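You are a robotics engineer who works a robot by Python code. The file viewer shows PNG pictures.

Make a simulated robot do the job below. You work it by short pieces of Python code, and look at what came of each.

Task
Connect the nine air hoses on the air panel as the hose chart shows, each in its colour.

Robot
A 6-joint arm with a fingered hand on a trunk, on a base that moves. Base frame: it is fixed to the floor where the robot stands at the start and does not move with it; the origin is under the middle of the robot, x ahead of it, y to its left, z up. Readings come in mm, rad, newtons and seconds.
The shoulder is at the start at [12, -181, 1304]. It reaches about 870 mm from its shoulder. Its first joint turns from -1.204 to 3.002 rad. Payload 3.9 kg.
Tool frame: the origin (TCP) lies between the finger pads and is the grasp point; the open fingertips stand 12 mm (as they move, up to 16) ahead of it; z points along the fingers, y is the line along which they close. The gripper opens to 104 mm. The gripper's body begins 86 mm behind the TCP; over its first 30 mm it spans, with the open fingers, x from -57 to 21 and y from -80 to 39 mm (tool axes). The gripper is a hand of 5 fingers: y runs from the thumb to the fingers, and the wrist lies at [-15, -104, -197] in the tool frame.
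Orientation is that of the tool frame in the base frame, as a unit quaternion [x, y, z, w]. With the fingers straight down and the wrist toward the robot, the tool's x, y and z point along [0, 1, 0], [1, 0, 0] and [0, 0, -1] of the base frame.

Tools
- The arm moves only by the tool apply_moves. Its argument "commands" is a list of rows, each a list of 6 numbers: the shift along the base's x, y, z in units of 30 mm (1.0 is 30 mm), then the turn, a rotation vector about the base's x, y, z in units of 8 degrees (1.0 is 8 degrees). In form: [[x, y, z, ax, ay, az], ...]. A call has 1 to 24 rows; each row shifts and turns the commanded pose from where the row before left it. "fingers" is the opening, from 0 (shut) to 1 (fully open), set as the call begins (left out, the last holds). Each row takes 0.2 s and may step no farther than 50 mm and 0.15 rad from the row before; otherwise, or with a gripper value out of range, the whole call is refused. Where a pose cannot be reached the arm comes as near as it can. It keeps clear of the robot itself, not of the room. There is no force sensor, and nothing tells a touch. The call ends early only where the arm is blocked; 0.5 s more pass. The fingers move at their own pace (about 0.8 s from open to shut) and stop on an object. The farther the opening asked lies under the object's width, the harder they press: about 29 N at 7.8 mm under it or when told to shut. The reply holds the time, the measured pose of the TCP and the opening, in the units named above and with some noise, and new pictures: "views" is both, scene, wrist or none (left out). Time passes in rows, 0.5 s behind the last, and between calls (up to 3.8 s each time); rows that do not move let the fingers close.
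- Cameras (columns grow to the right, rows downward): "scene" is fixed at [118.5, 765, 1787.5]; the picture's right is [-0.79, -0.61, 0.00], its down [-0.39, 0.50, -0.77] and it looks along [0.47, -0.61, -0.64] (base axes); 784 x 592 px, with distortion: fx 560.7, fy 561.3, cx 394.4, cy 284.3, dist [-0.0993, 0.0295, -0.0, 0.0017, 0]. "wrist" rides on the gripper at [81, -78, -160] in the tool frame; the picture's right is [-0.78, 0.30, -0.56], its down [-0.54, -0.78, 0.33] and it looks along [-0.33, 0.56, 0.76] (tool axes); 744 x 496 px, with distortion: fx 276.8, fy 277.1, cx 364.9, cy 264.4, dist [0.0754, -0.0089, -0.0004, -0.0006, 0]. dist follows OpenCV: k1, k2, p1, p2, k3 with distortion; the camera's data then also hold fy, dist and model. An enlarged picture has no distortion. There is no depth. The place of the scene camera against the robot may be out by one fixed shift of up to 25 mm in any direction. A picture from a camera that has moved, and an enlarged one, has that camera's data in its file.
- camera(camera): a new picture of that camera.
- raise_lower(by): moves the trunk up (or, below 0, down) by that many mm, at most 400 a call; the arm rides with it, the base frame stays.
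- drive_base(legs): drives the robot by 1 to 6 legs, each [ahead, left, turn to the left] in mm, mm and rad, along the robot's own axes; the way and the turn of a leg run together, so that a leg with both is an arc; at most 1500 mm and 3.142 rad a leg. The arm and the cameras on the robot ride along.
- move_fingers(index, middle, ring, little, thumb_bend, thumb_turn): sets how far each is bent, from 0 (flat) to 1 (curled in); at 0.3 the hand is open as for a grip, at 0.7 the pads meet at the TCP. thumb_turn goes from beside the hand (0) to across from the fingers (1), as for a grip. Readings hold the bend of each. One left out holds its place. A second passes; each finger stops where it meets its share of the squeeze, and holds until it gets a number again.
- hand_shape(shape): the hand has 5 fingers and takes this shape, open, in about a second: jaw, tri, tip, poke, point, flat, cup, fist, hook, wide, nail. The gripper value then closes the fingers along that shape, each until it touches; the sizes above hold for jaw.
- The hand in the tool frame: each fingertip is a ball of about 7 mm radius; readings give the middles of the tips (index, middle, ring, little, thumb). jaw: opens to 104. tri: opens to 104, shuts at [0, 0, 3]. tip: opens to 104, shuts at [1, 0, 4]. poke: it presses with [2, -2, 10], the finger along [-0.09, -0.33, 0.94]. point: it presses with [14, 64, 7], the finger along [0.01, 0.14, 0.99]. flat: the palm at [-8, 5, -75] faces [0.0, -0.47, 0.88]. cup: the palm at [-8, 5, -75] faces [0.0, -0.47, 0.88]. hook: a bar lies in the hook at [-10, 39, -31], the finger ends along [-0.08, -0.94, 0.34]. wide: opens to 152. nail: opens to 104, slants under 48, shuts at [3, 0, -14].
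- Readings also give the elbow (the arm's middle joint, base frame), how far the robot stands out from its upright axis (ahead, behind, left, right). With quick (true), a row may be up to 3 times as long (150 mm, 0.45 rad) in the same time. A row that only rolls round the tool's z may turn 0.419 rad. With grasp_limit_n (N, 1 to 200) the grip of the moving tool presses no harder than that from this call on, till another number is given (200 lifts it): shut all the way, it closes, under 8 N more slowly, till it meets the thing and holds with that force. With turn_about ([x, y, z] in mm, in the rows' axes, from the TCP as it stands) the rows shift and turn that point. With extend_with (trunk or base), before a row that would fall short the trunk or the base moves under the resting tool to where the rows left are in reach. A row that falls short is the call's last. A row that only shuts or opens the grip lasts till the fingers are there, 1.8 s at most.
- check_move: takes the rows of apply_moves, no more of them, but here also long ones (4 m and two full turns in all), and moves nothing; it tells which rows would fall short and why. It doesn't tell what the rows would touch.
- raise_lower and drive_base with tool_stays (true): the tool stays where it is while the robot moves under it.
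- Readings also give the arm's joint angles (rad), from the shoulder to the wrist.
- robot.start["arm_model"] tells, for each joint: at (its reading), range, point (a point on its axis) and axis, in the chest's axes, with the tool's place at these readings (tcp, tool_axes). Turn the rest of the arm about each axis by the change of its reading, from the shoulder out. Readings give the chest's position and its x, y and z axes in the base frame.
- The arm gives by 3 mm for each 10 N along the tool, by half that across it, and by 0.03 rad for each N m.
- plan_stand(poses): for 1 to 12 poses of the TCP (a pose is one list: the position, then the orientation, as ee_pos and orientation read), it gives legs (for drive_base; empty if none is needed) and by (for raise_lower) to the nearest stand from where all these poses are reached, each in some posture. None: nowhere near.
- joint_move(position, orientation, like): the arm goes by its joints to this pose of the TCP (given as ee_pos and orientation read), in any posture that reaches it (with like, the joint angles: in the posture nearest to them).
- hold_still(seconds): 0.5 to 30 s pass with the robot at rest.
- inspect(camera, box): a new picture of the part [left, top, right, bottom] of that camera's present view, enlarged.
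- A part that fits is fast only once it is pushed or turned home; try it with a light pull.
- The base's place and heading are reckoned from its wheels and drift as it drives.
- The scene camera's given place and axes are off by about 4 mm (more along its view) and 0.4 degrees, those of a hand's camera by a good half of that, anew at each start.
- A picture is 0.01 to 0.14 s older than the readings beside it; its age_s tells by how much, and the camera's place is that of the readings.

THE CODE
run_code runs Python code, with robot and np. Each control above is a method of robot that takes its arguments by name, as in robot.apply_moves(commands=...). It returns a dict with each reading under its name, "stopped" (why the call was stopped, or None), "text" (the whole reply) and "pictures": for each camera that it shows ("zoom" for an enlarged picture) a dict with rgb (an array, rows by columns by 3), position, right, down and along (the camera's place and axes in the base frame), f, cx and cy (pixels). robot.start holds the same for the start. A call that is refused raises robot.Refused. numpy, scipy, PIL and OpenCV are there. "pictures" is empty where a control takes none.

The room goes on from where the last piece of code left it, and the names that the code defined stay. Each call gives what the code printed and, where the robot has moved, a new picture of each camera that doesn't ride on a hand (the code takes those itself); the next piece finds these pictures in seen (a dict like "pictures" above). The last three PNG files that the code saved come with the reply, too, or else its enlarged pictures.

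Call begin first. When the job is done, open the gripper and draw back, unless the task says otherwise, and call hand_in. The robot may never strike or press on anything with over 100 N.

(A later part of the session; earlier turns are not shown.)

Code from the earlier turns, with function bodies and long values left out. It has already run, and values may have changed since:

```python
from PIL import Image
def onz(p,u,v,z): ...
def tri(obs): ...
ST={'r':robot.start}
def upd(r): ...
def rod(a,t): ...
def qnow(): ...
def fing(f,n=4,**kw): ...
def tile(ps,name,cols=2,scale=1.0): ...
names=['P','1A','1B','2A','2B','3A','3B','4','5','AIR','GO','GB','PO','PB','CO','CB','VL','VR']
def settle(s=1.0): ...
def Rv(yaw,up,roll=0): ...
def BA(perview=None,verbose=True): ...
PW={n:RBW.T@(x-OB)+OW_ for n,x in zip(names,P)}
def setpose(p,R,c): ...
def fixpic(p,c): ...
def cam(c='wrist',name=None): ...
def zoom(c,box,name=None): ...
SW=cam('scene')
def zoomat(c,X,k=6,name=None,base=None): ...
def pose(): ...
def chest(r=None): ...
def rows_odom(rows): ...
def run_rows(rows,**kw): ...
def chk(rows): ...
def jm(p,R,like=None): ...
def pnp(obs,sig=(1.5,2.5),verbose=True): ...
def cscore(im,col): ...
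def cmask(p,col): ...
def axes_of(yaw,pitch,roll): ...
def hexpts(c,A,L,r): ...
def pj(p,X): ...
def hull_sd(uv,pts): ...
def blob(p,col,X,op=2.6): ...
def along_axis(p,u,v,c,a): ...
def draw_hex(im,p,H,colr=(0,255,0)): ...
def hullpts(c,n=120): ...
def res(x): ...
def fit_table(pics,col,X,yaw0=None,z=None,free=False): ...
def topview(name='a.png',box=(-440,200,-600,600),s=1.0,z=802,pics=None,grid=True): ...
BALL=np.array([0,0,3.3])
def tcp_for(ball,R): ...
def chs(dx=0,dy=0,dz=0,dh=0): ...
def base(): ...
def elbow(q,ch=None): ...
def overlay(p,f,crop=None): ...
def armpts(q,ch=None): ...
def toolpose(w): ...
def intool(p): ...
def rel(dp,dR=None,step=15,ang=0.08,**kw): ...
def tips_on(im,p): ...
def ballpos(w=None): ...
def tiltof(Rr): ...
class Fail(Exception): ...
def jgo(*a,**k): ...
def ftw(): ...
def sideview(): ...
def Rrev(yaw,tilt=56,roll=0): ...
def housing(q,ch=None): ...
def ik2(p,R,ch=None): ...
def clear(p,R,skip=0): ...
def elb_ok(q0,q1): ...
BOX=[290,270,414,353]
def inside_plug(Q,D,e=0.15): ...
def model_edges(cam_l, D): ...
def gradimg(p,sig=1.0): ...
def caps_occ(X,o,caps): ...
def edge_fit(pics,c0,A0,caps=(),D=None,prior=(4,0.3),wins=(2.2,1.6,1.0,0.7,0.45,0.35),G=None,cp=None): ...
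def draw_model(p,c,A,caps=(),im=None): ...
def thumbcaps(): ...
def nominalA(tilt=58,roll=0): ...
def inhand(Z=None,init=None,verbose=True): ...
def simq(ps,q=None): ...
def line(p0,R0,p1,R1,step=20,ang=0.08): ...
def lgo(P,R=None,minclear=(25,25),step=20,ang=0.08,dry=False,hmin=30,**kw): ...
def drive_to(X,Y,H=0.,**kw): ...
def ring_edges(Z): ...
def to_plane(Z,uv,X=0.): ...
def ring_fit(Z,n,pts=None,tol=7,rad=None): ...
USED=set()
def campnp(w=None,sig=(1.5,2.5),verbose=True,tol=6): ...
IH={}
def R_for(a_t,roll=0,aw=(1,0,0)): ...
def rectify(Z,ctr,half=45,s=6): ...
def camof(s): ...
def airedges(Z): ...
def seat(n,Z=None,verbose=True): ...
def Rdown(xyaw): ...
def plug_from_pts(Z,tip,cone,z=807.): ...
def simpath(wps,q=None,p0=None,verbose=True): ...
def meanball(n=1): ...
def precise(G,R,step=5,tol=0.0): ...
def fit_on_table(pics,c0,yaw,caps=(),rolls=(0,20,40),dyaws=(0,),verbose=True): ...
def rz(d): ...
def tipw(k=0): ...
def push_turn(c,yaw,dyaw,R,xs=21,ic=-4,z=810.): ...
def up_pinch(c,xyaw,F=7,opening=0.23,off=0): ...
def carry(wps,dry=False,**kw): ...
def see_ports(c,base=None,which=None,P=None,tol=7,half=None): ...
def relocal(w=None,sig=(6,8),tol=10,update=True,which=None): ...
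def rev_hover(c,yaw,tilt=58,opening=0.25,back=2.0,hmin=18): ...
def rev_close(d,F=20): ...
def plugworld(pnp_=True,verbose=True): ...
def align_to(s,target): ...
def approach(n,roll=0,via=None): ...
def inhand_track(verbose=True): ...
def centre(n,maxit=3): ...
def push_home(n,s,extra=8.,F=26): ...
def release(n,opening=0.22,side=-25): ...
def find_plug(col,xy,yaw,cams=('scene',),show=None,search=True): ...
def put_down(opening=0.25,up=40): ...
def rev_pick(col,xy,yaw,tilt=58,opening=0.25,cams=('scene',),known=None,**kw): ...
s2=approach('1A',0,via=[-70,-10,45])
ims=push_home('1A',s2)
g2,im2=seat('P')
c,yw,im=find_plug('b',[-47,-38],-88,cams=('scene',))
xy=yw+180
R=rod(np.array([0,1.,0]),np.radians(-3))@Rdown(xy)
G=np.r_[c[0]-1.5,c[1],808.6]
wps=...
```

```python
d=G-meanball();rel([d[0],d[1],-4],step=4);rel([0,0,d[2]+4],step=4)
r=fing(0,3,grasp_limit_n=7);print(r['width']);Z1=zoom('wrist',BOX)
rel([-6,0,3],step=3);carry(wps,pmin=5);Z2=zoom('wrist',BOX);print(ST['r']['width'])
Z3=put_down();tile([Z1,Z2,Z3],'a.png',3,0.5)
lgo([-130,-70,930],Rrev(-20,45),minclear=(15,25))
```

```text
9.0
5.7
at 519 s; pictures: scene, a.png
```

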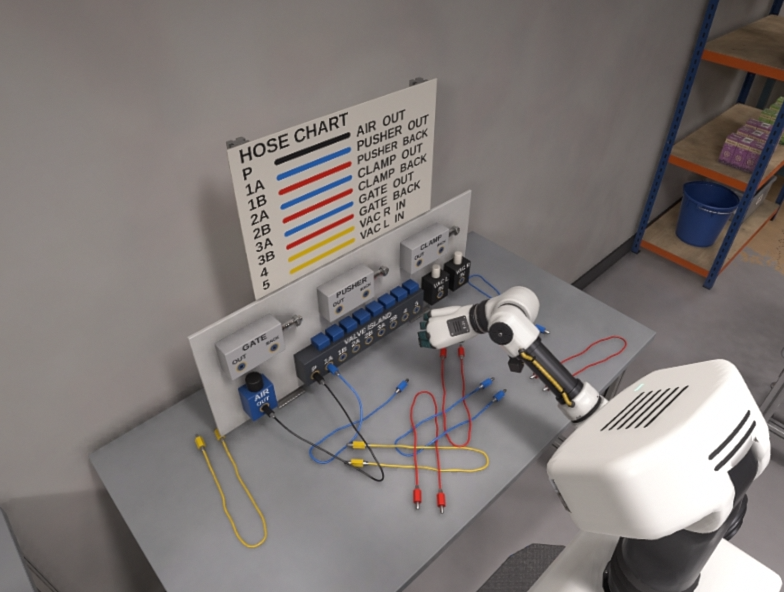

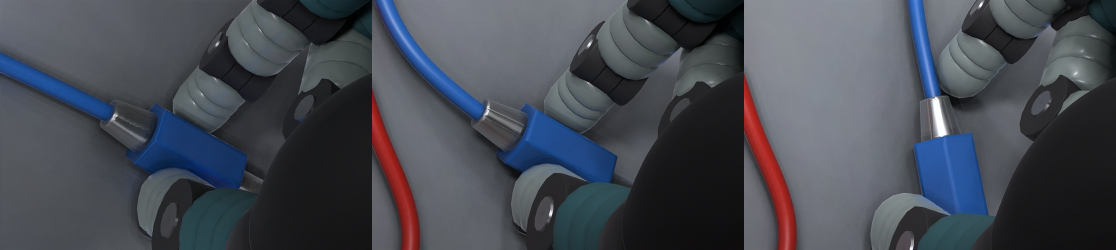

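```python
def pivot_to_rev(xy,yaw,tilt=58,F=20):
    b=meanball();rel([0,0,809.6-b[2]],step=3);fing(0,1,grasp_limit_n=3.5)
    p,Rr=pose();b=meanball();off=(p+Rr@BALL)-b
    wps=[]
    for t in np.linspace(0,tilt,9)[1:]:
        R=Rrev(yaw,t);z=799.9+9*np.cos(np.radians(t))+4.0*np.sin(np.radians(t));wps.append((tcp_for(np.r_[b[:2],z]+off,R),R))
    carry(wps,pmin=10);settle(0.5);b=meanball();rel([0,0,806.8-b[2]],step=2);Z=zoom('wrist',BOX)
    r=fing(0,2,grasp_limit_n=6);w5=r['width'];rel([0,0,8],step=4);fing(0,2,grasp_limit_n=12);r=fing(0,2,grasp_limit_n=F);print('pivoted; widths',w5,r['width'])
    c,A,im=inhand();IH['c'],IH['A']=c,A;c,A,im=inhand_track();return Z,im
c,yw,im=find_plug('b',onz(SW,403,385,807),-80);print(c,yw)
xy=yw+180
wps=[(tcp_for([-118,20,813],Rdown(xy+35)),Rdown(xy+35)),(tcp_for([-122,35,813],Rdown(170)),Rdown(170))]
lgo([-130,-40,880],Rv(15,10))
G=up_pinch(c,xy);Z1=zoom('wrist',BOX)
rel([0,0,4],step=3);carry(wps);Z2=zoom('wrist',BOX);print(ST['r']['width'])
Z3,im=pivot_to_rev(None,-10);tile([Z1,Z2,Z3,im],'a.png',4,0.5)
```

```text
plug [-107.686   -1.386  806.983] yaw -79.2 pitch 0.6 score 144/189
[-107.75    -1.323  807.09 ] -79.23527402946742
pinch width 9.0
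8.3
pivoted; widths 9.3 9.9
inhand c [-6.626  7.77  20.547] tilt 48.9 yaw -1.7 tip [-23.727   6.983  40.116] score 48/120
  inhand c [ 3.2 -2.3  1.6] tilt 50.0 yaw -1.3 q 0.41
at 541 s; pictures: scene, a.png
```

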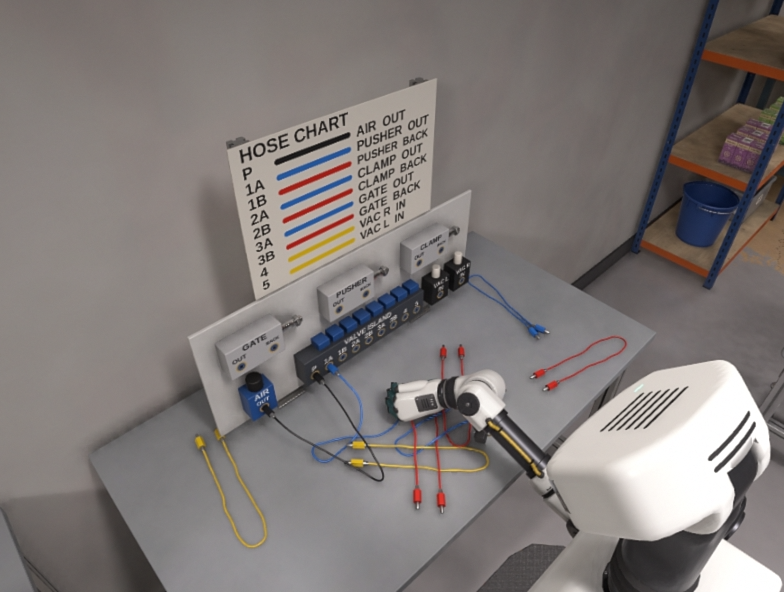

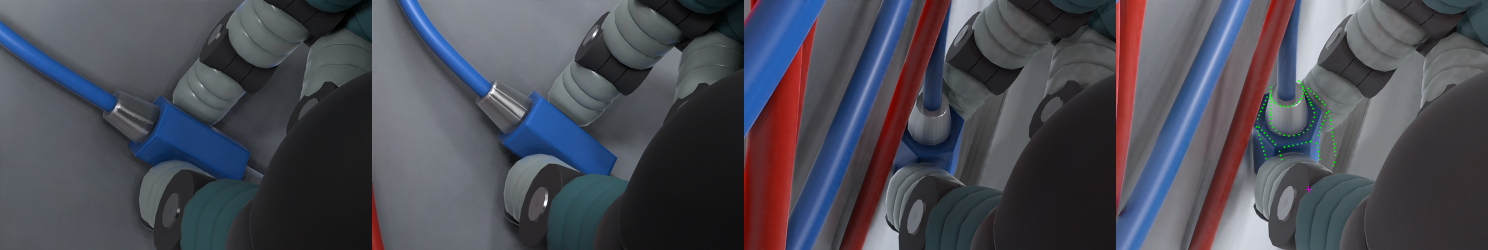

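```python
Z=zoom('wrist',BOX,'a.png');print(ST['r']['width'],ftw(),ballpos())
```

```text
9.9 [[  1.   10.4   4.6]
 [  0.5 -12.7   3.2]] (array([-121.286,   34.861,  812.856]), array([-122.289,   35.477,  813.66 ]))
at 541 s; pictures: a.png
```

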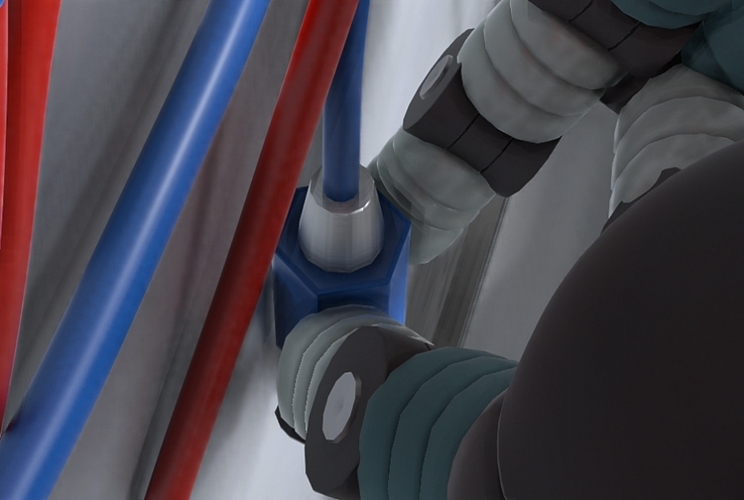

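```python
fing(0,1,grasp_limit_n=3);b=meanball();rel([0,0,810-b[2]],step=2);Z0=zoom('wrist',BOX)
fing(0.145,2);rel([0,0,-3.0],step=2);settle(0.5);Z1=zoom('wrist',BOX);print(ballpos())
r=fing(0,3,grasp_limit_n=5);Z2=zoom('wrist',BOX);print(r['width'])
rel([0,0,8],step=4);Z3=zoom('wrist',BOX);print(ST['r']['width'])
tile([z['rgb'][60:460,200:560] for z in (Z0,Z1,Z2,Z3)],'a.png',4,1)
```

```text
(array([-121.409,   35.676,  807.397]), array([-122.491,   36.657,  807.46 ]))
18.2
15.8
at 547 s; pictures: scene, a.png
```

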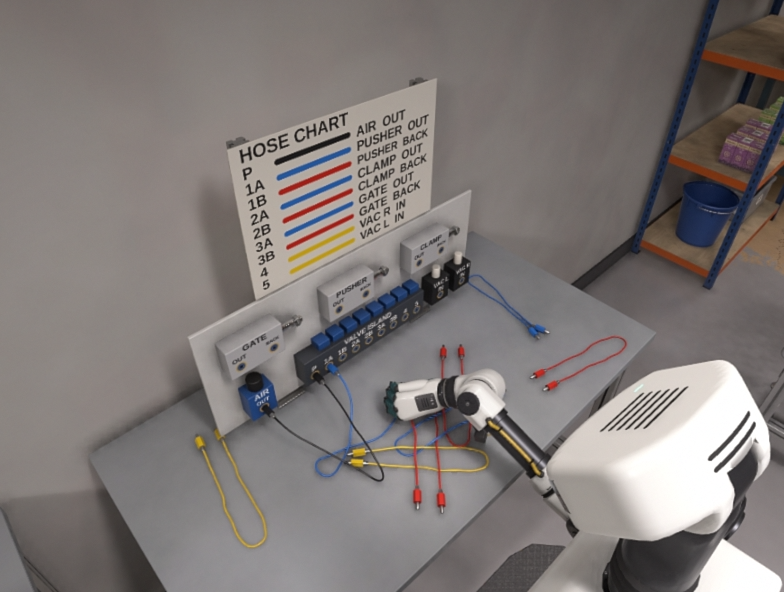

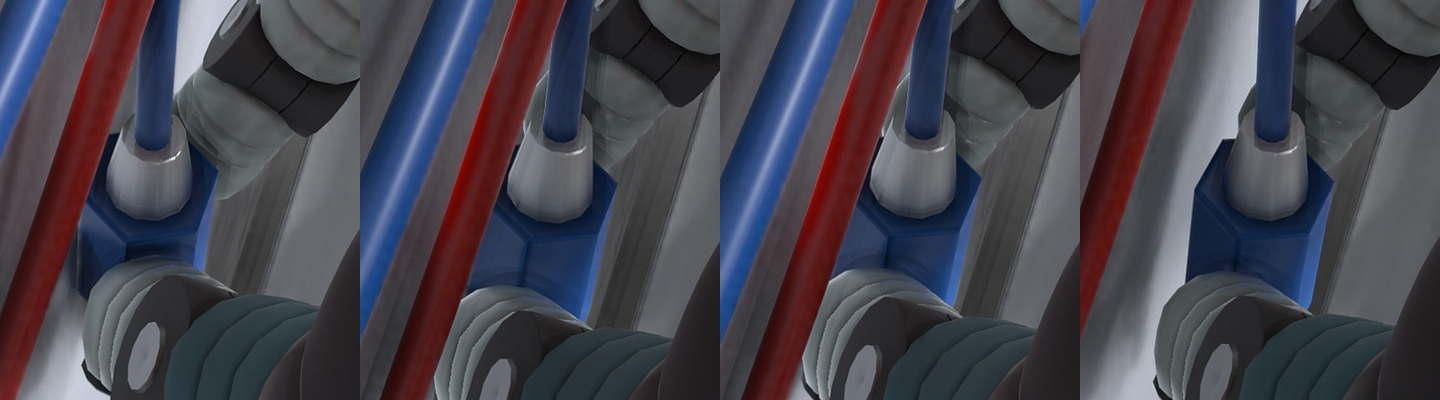

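```python
def inhand_wide(verbose=True):
    Z=intool(zoom('wrist',BOX));G=[gradimg(Z)];caps=thumbcaps();F=[]
    for t in (57,48):
      for yw in (0,-9,-18,9):
        for ro in (0,20,40):
            A0=nominalA(t)@rod(np.array([0,0,1.]),np.radians(yw))@rod(np.array([1.,0,0]),np.radians(ro))
            for dz in (-2.5,0):
                F.append(edge_fit([Z],np.array([0,0,3.3])+A0@[1.5,0,dz],A0,caps,G=G,wins=(2.2,1.3,0.6)))
    F=[edge_fit([Z],f[0],f[1],caps,G=G,wins=(0.8,0.5,0.35,0.3)) for f in sorted(F,key=lambda f:-f[2]/f[3])[:6]]
    f=max(F,key=lambda f:f[2]/f[3]);IH['c'],IH['A']=f[:2];return inhand_track(verbose)
for F in (9,14,20):
    r=fing(0,2,grasp_limit_n=F);print(F,r['width'])
c,A,im=inhand_wide();Image.fromarray(im).save('a.png')
```

```text
9 15.6
14 11.2
20 11.3
  inhand c [-1.7 -1.9  7.6] tilt 57.8 yaw -11.7 q 0.82
at 549 s; pictures: scene, a.png
```

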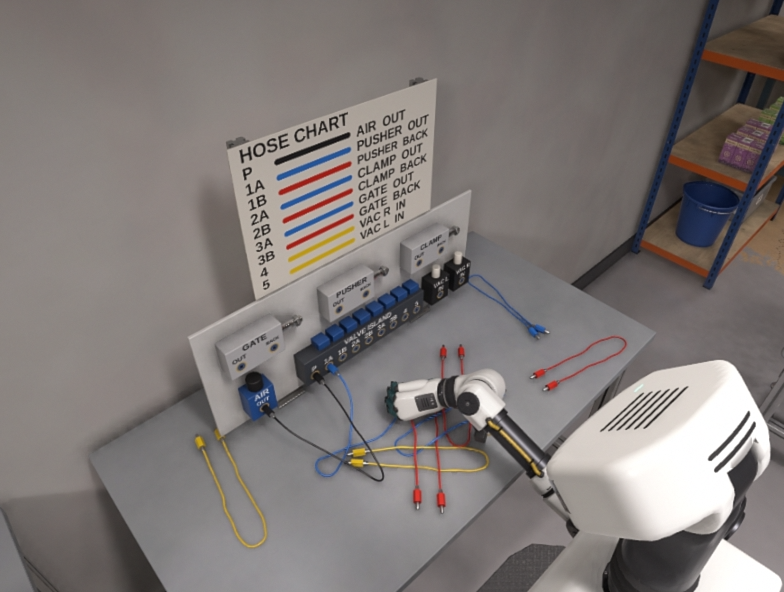

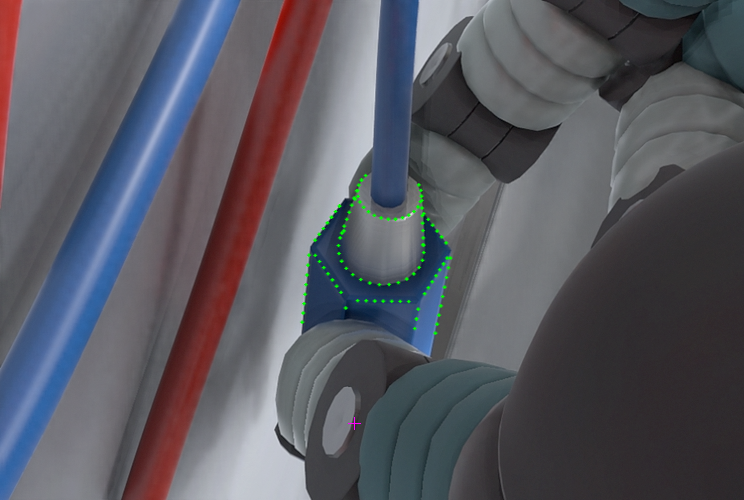

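```python
rel([0,0,60],step=12);c,A,im1=inhand_track()
lgo([-110,70,960],Rrev(5,58));c,A,im2=inhand_track()
lgo([-100,76,1040],Rrev(5,58));settle(1);c,A,im3=inhand_track();print(qnow())
tile([i[60:440,170:570] for i in (im1,im2,im3)],'a.png',3);Z=zoom('scene',[270,270,500,500],'b.png')
```

```text
inhand c [-2.  -1.8  7.9] tilt 56.6 yaw -12.3 q 0.91
  inhand c [-2.3 -2.1  7.8] tilt 55.9 yaw -9.6 q 0.86
  inhand c [-2.7 -1.7  8.5] tilt 55.3 yaw -8.8 q 0.84
[ 0.668  0.372  0.     1.923  1.063 -1.454 -1.569]
at 555 s; pictures: scene, a.png, b.png
```

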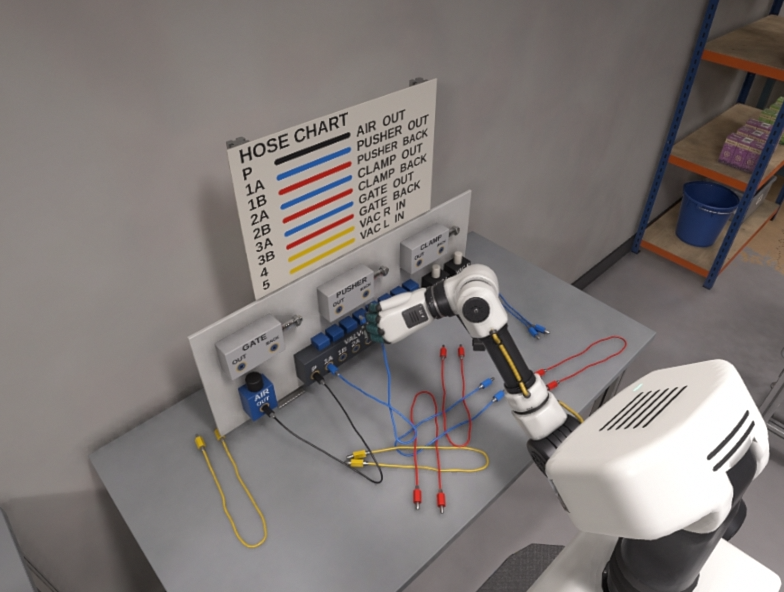

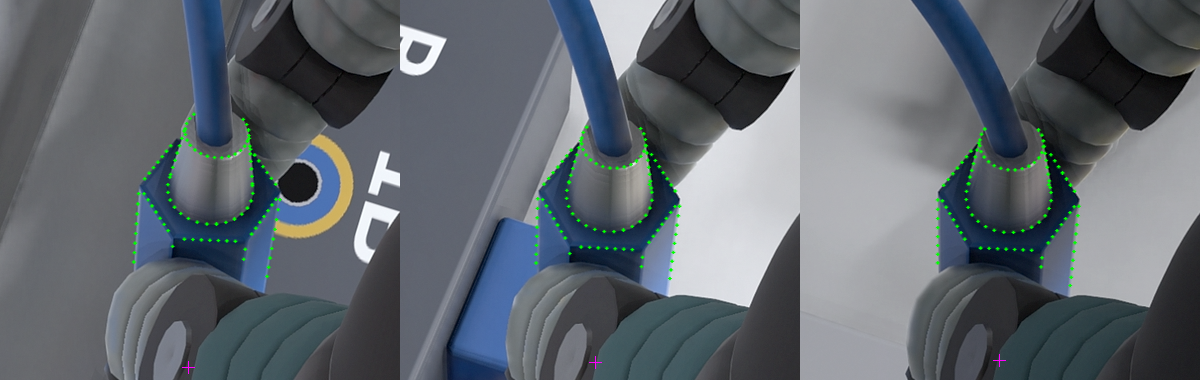

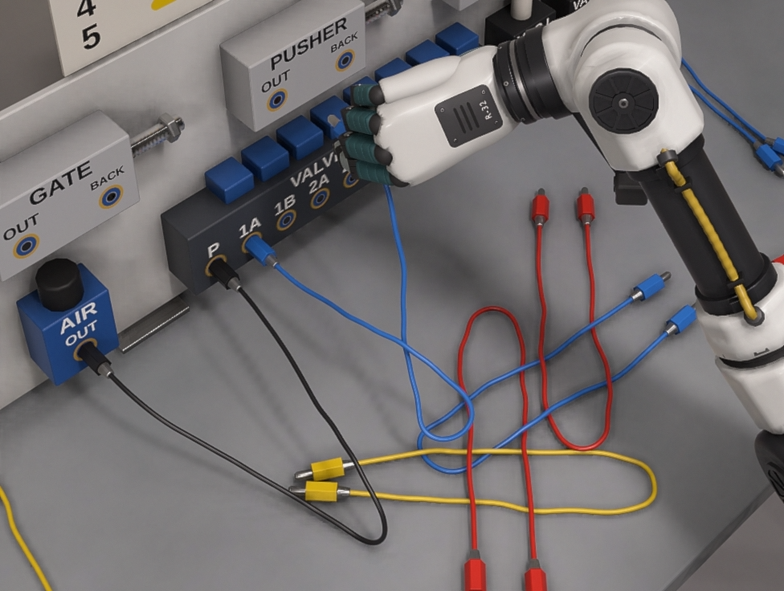

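```python
def insert(n,roll=0,via=None,extra=9.,opening=0.2,side=-25):
    s2=approach(n,roll,via);e=s2['tip']-PW[n]
    if np.hypot(e[1],e[2])>0.9 or np.hypot(*s2['a'][1:])>0.04: s2=centre(n);e=s2['tip']-PW[n]
    if np.hypot(e[1],e[2])>1.3: tile([s2['im'],s2['w']],'a.png');raise Fail('not centred')
    ims=push_home(n,s2,extra);release(n,opening,side);g,im=seat(n);return [s2['im'][60:440,170:570],ims[-2],im]
ims=insert('PO');tile(ims,'a.png',3,0.9)
```

```text
inhand c [-2.9 -1.2  8.2] tilt 54.7 yaw -8.6 q 0.87
  pnp {'1B': 1.0, '2A': 1.0, '2B': 1.0, '3A': 1.0, 'GO': 1.0, 'GB': 1.0, 'PO': 1.0, 'PB': 1.0} [ 0.4  3.   0.7  2.5  2.2 -0. ] cost 11.0
pre [-22.3   2.9  22.4] [1.    0.006 0.009]
  inhand c [-2.4 -1.4  8. ] tilt 55.5 yaw -9.1 q 0.86
  pnp {'1B': 1.0, '2A': 1.0, '2B': 1.0, '3A': 1.0, 'GO': 1.0, 'GB': 1.0, 'PB': 1.0} [ 2.1  1.9 -0.4  1.4  2.3 -0.2] cost 8.1
at6 [-7.2 -0.6 -0.9] [ 1.    -0.01  -0.013]
  inhand c [-2.3 -1.5  7.9] tilt 55.6 yaw -9.2 q 0.85
  pnp {'1B': 1.0, '2A': 1.0, '2B': 1.0, '3A': 1.0, 'GO': 1.0, 'GB': 1.0, 'PB': 1.0} [ 2.1  1.8  1.5  1.6  2.7 -1.7] cost 8.0
at6b [-6.9  0.3  0.1] [ 1.    -0.011 -0.014]
  5.00   4.90  -0.20   0.40  56.00   0.84
 11.00   8.50  -0.60   1.70  56.00   0.82
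 17.00  11.60  -0.80   1.40  56.00   0.79
 23.00  16.50   0.20   1.00  55.00   0.84
 15.50  15.60   0.30   1.30  55.00   0.83
seat PO gap -1.07 roll 20 pitch -2.4 yaw 1.3 score 3.54
at 571 s; pictures: scene, a.png
```

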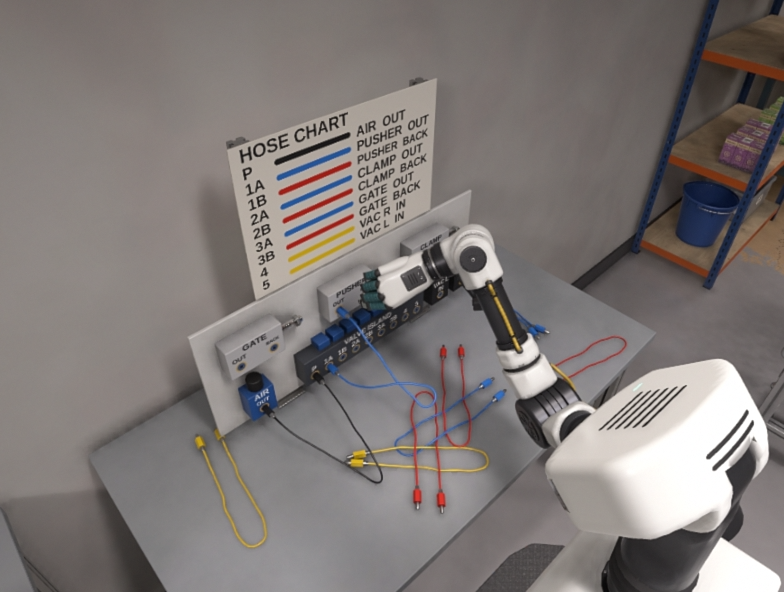

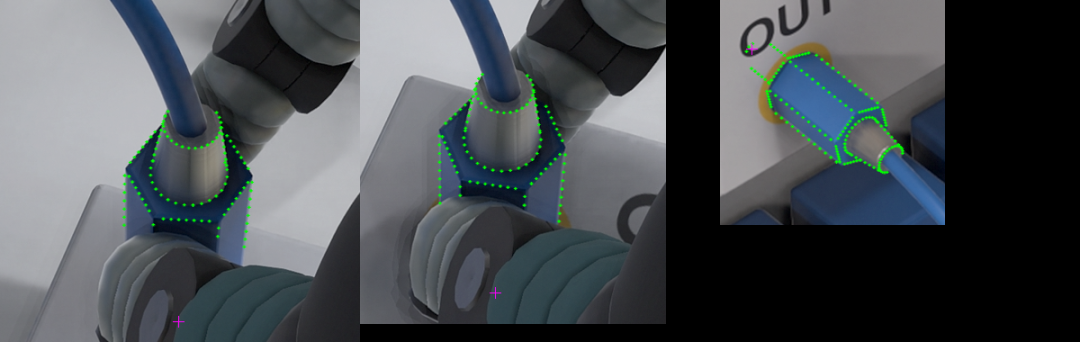

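```python
lgo([-130,-90,1020],Rv(35,35));settle(1)
def panelcheck():
    ob=see_ports('scene',SW,tol=5,which=None) if False else {}
    for n in names:
        if n in USED: continue
        o=ring_fit(zoomat('scene',PW[n],8),n,tol=5)
        if o and o['cov']>0.8: ob[n]=o['off'].round(2)
    print(ob)
panelcheck();relocal()
w=cam('wrist','a.png');Z=zoom('scene',[290,280,490,460],'b.png')
```

```text
{'1B': array([-0.2 , -0.23]), '2A': array([-0.09, -0.21]), '3A': array([-0.05, -0.16]), '3B': array([-0.01, -0.09]), '4': array([-0.06, -0.04]), '5': array([-0.18, -0.21]), 'GO': array([-0.2 , -0.25]), 'GB': array([-0.2 , -0.19]), 'PB': array([-0.18, -0.14]), 'CO': array([-0.35, -0.31]), 'CB': array([-0.28, -0.22]), 'VL': array([-0.15, -0.21])}
relocal ['1B', '2A', '2B', '3A', '3B', '4', '5', 'GO', 'GB', 'PB', 'VL'] [ 0.8  0.1  0.9  1.2 -0.3  0.3] cost 3.2
at 576 s; pictures: scene, a.png, b.png
```

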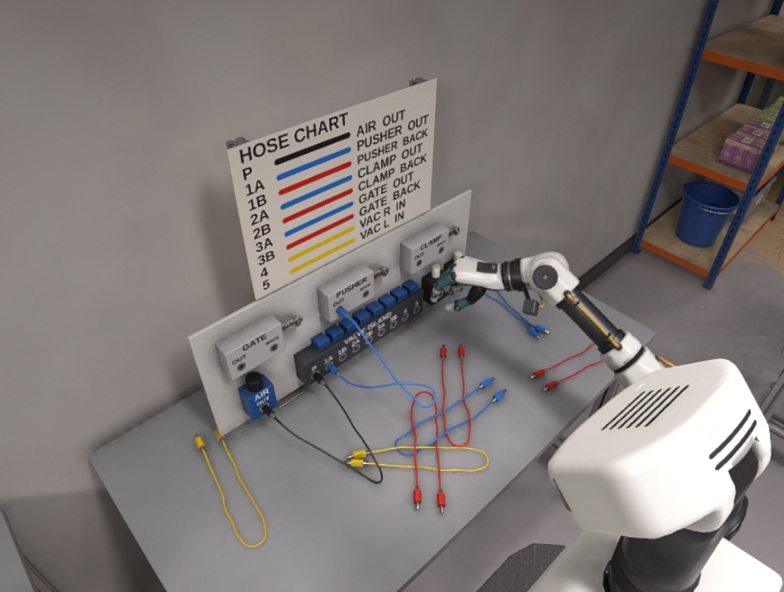

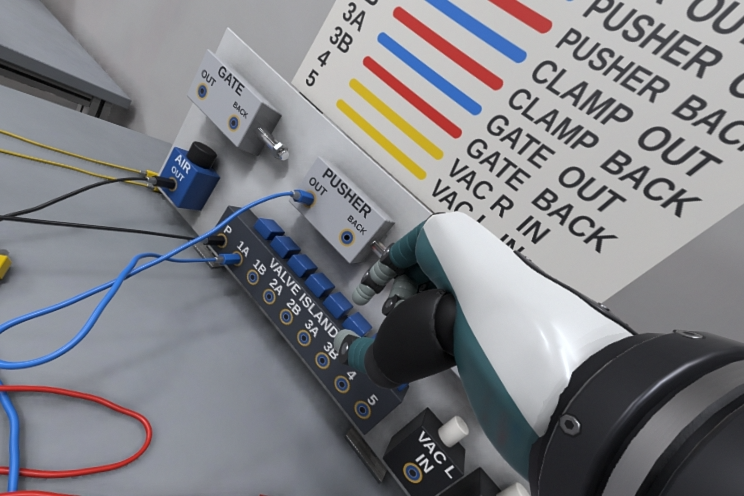

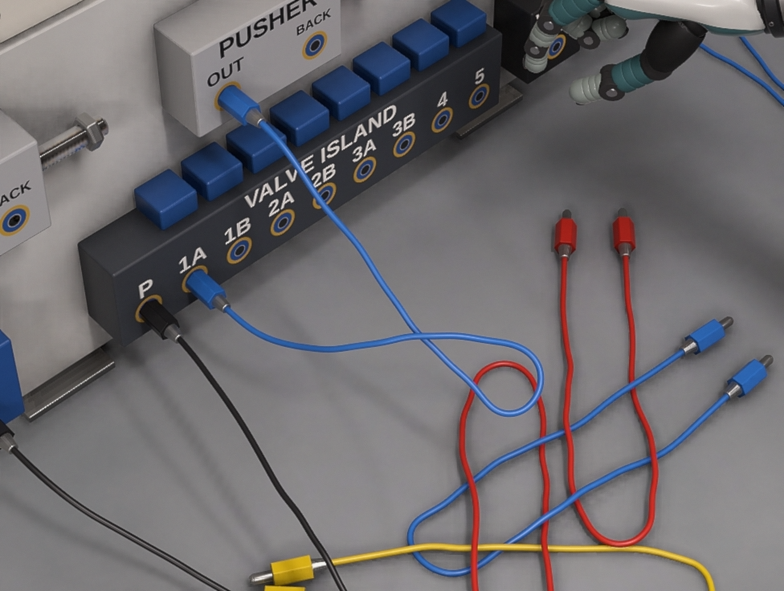

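```python
def curve3d(pa,ca,pb,cb):
    cb=np.array(cb,float);t=np.linspace(0,len(cb)-1,120);cb=np.stack([np.interp(t,np.arange(len(cb)),cb[:,k]) for k in (0,1)],1)
    for u in ca:
        X,e=min((tri([(pa,*u),(pb,*v)]) for v in cb),key=lambda x:x[1][0]);print(X.round(),e[0].round(1),end='; ')
    print()
curve3d(Z,[(225,308),(260,336),(300,347),(400,338),(470,336),(535,360),(540,395)],w,[(222,260),(175,260),(140,256),(110,293),(80,335),(35,363),(0,362)])
curve3d(Z,[(265,125),(310,185),(350,235),(420,338),(480,390),(510,413)],w,[(290,195),(265,198),(240,213),(180,250),(100,290),(30,315),(0,330)])
```

```text
[-31. 114. 873.] 0.5; [-68. 114. 876.] 0.3; [-100.  107.  886.] 0.2; [-157.   73.  918.] 0.3; [-186.   42.  920.] 0.2; [-218.   16.  904.] 0.0; [-231.   26.  892.] 1.3; 
[ -36.   75. 1014.] 0.8; [-77.  75. 993.] 0.3; [-107.   69.  967.] 0.2; [-163.   63.  915.] 0.1; [-208.   54.  897.] 0.2; [-226.   48.  890.] 2.4;
at 576 s; pictures: none, as the robot has not moved
```

```python
lgo([-130,-170,960],Rrev(-30,45))
known=find_plug('r',[-99,-146],-49)
R=Rrev(known[1],58);_=simpath([(tcp_for(known[0]+[0,0,30],R),R),(tcp_for(known[0],R),R)])
ims=rev_pick('r',None,None,known=known)
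rel([0,0,45],step=10);tile(ims,'a.png',3,0.8);print(qnow())
```

```text
plug [-100.288 -145.269  806.833] yaw -49.4 pitch -0.5 score 117/164
ok True jump 0.13 clear [ 3.53  74.782] housing [ 66.659 234.959] elbow 2000 
 qmin [ 0.3   0.33  1.5   0.15 -1.07 -1.18] qmax [ 0.42  0.86  1.77  1.05 -0.62 -1.  ]
plug [-101.113 -145.788  806.72 ] yaw -48.5 pitch -0.3 score 130/159
 wrist offset [-0.481 -0.799 -0.399]
ball z 806.1 widths 12.4 8.2
inhand c [-0.531 -1.276  5.476] tilt 58.3 yaw -2.1 tip [-14.169  -2.226  27.592] score 94/114
  inhand c [-0.5 -1.3  5.4] tilt 58.4 yaw -1.9 q 0.83
[ 0.319  0.384  0.     1.639  0.182 -0.759 -0.991]
at 589 s; pictures: scene, a.png
```

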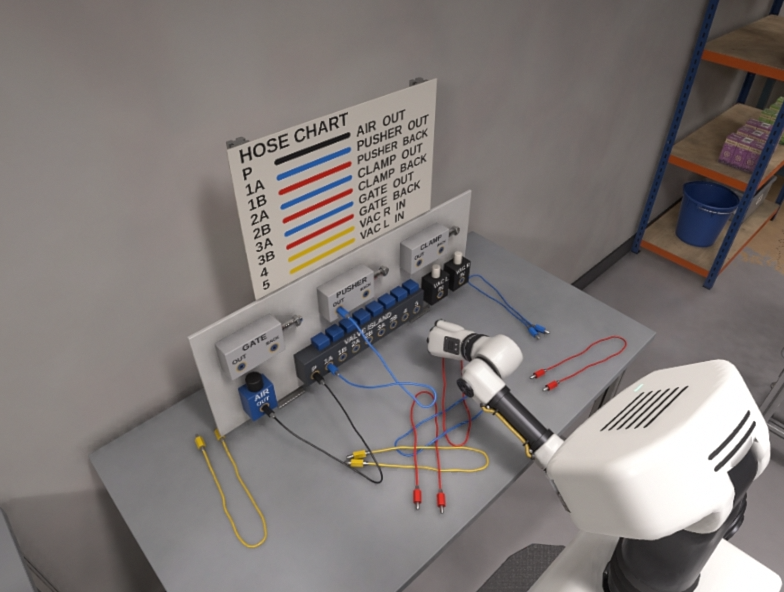

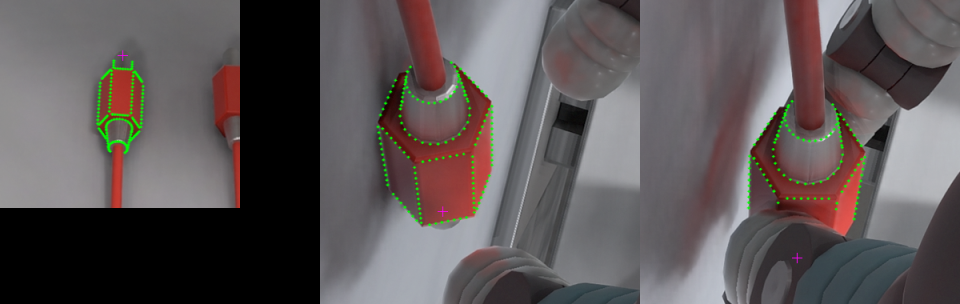

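```python
s2=approach('1B',0,via=[-35,-130,22]);tile([s2['im'],s2['w']],'a.png');Z=zoom('scene',[290,280,490,460],'b.png')
```

```text
inhand c [-1.  -1.3  5.2] tilt 56.0 yaw -0.8 q 0.93
  pnp {'1B': 1.0, '2A': 1.0, '2B': 1.0, 'GO': 0.7} [ 1.1  2.3  0.2  1.7  1.2 -1.1] cost 2.5
pre [-22.3   1.8  25. ] [0.999 0.024 0.044]
  inhand c [-1.  -1.3  5.3] tilt 56.1 yaw -0.7 q 0.90
  pnp {'2A': 1.0, '2B': 1.0, 'GO': 1.0, 'GB': 0.5} [-0.2  1.2 -0.4  1.1  0.8 -0.6] cost 1.4
at6 [-5.5  0.4 -0.9] [ 1.     0.001 -0.004]
  inhand c [-1.  -1.4  5.2] tilt 55.8 yaw -0.9 q 0.90
  pnp {'2A': 1.0, '2B': 1.0, 'GO': 1.0, 'GB': 0.5} [-0.9  1.5  0.8  1.1 -0.2 -0.6] cost 1.8
at6b [-5.2 -0.1  0.3] [ 1.    -0.003  0.001]
at 600 s; pictures: scene, a.png, b.png
```

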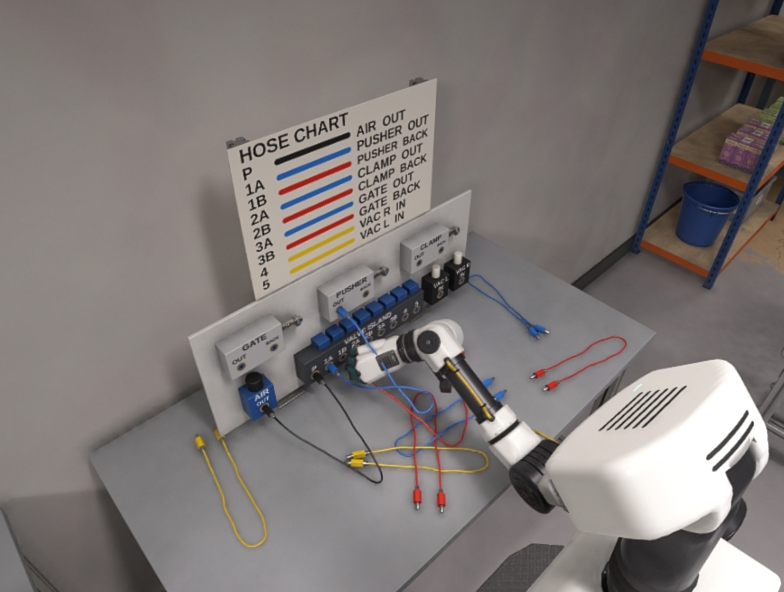

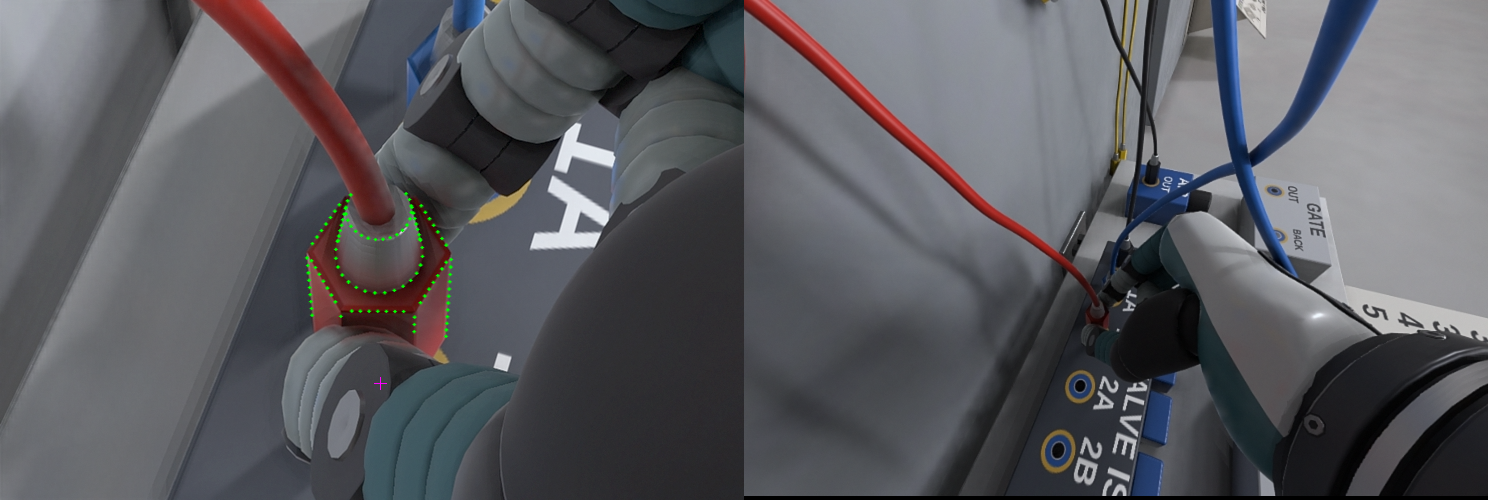

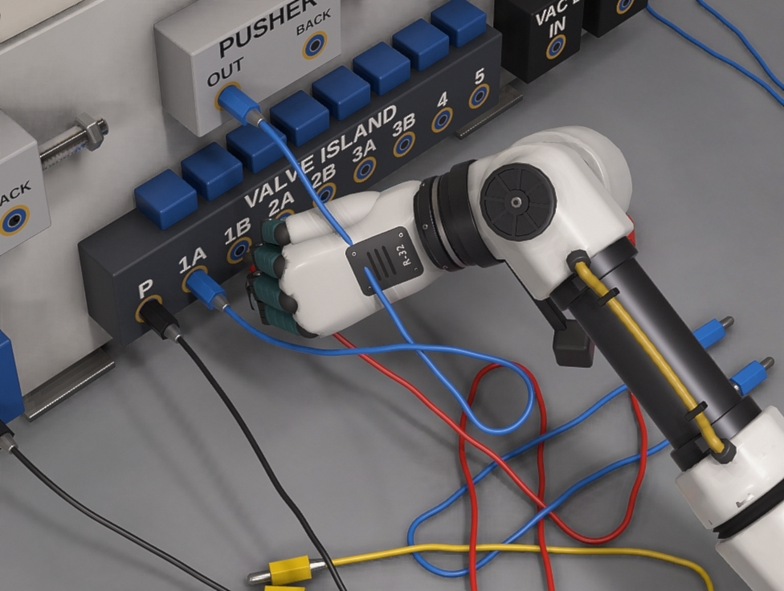

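```python
def release(n,opening=0.2,side=-25,up=50):
    fing(opening,3);rel([-10,0,12],step=5);rel([-10,side*0.2,12],step=10);rel([-30,side*0.8,up-12],step=15);settle(0.5);USED.add(n)
ims=push_home('1B',s2,9);release('1B',0.2,-130,30);g,im=seat('1B');g,im2=seat('1A');tile([ims[-2],im,im2],'a.png',4,0.9)
```

```text
5.00   3.40  -1.10   0.70  56.00   0.91
 11.00   6.20   0.50   1.70  55.00   0.88
 17.00   9.60   0.50   1.80  55.00   0.89
 23.00  12.60   0.00   1.40  55.00   0.87
 15.50  13.50   0.20   2.20  55.00   0.88
seat 1B gap 0.28 roll 17 pitch -0.7 yaw -0.4 score 3.60
seat 1A gap -1.07 roll 21 pitch -4.7 yaw 0.1 score 3.21
at 612 s; pictures: scene, a.png
```

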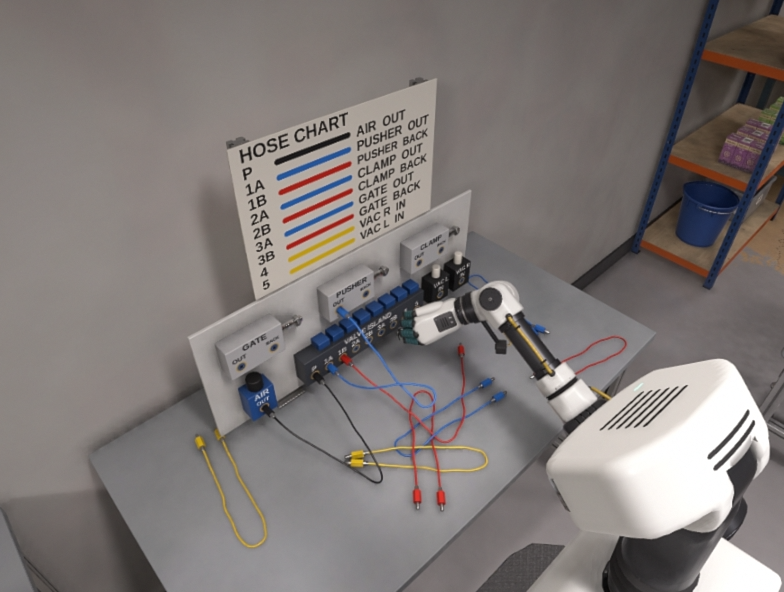

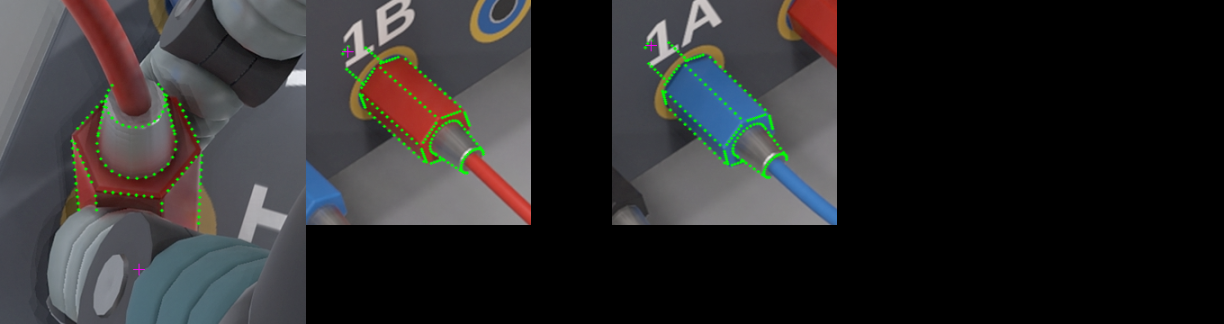

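```python
lgo([-150,-230,980],Rrev(-40,45))
_=topview(box=(-440,0,-450,300),s=1.5)
known=find_plug('b',[-231,-147],-93)
R=Rrev(known[1],57);_=simpath([(tcp_for(known[0]+[0,0,70],R),R),(tcp_for(known[0],R),R)])
```

```text
plug [-230.089 -147.312  806.908] yaw -99.5 pitch 0.2 score 157/190
ok True jump 0.16 clear [  3.386 122.697] housing [ 19.273 235.216] elbow 2000 
 qmin [ 0.23  0.1   1.54 -0.9  -1.27 -0.97] qmax [ 0.34  1.03  1.93  1.02 -0.96 -0.02]
at 614 s; pictures: scene, a.png
```

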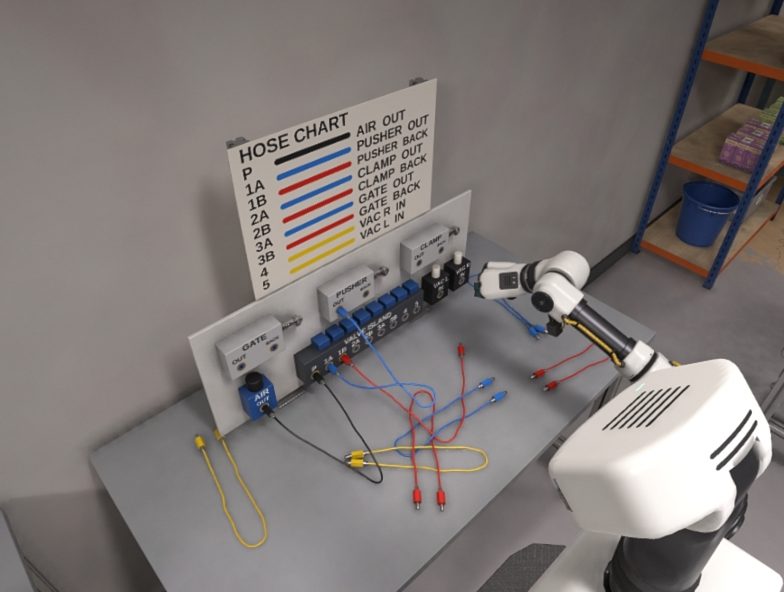

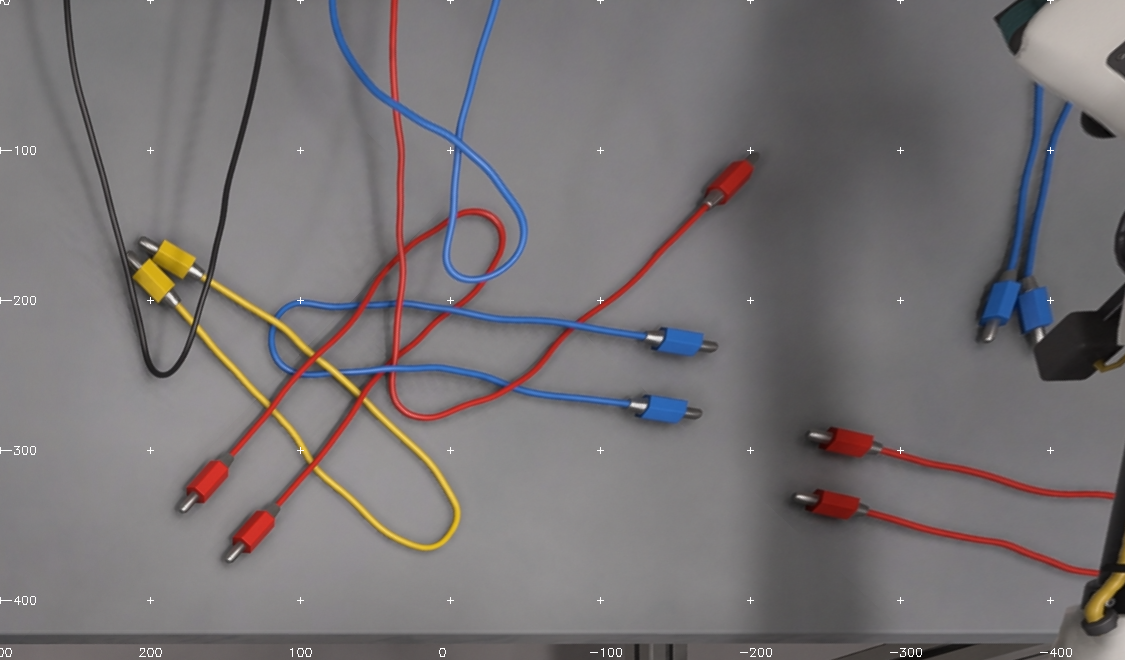

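```python
R=Rrev(known[1],55);lgo(tcp_for(known[0]+[0,0,90],R),R)
ims=rev_pick('b',None,None,tilt=55,known=known)
rel([0,0,50],step=10);tile(ims,'a.png',3,0.8);print(qnow())
```

```text
plug [-229.09  -148.508  807.325] yaw -98.8 pitch -0.5 score 119/156
 wrist offset [0.742 0.031 0.611]
ball z 807.8 widths 8.7 8.3
inhand c [ 1.699 -0.048  3.089] tilt 56.9 yaw 7.4 tip [-12.388   3.31   24.682] score 56/128
  inhand c [-1.4 -3.3  7.6] tilt 53.6 yaw -7.8 q 0.60
[ 0.291  0.103  0.     1.693 -0.798 -1.278 -0.185]
at 627 s; pictures: scene, a.png
```

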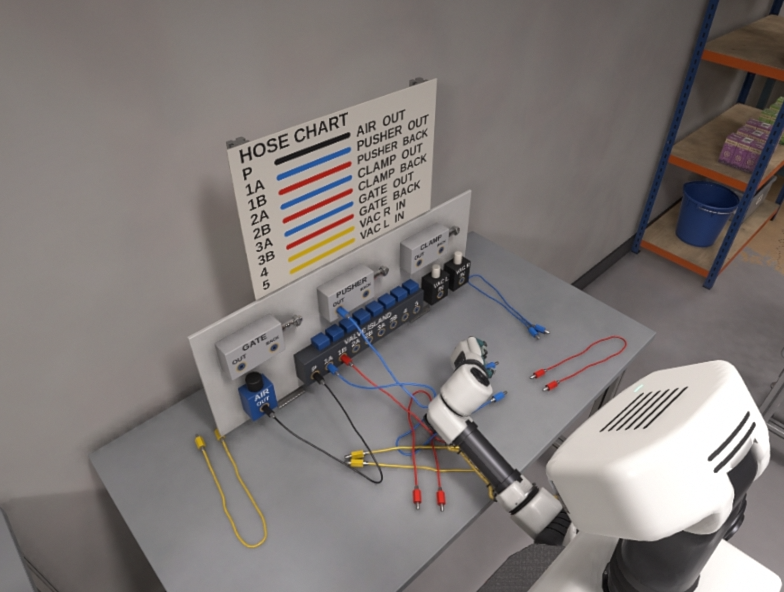

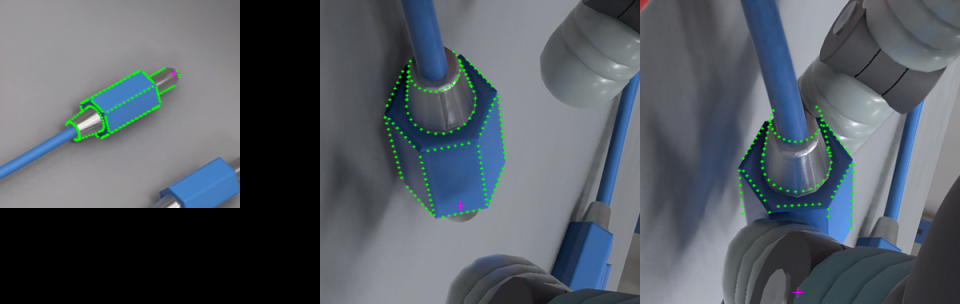

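```python
c,A,im0=inhand_wide()
lgo([-150,-120,890],Rrev(-45,56),minclear=(15,25));lgo([-90,-90,900],Rrev(0,56));c,A,im=inhand_track()
tile([im0[60:440,170:570],im[60:440,170:570]],'a.png');Z=zoom('scene',[300,300,540,520],'b.png')
```

```text
inhand c [-0.3 -2.1  7. ] tilt 54.8 yaw -3.1 q 0.89
  inhand c [-1.3 -2.2  6.6] tilt 51.4 yaw -2.6 q 0.88
at 633 s; pictures: scene, a.png, b.png
```

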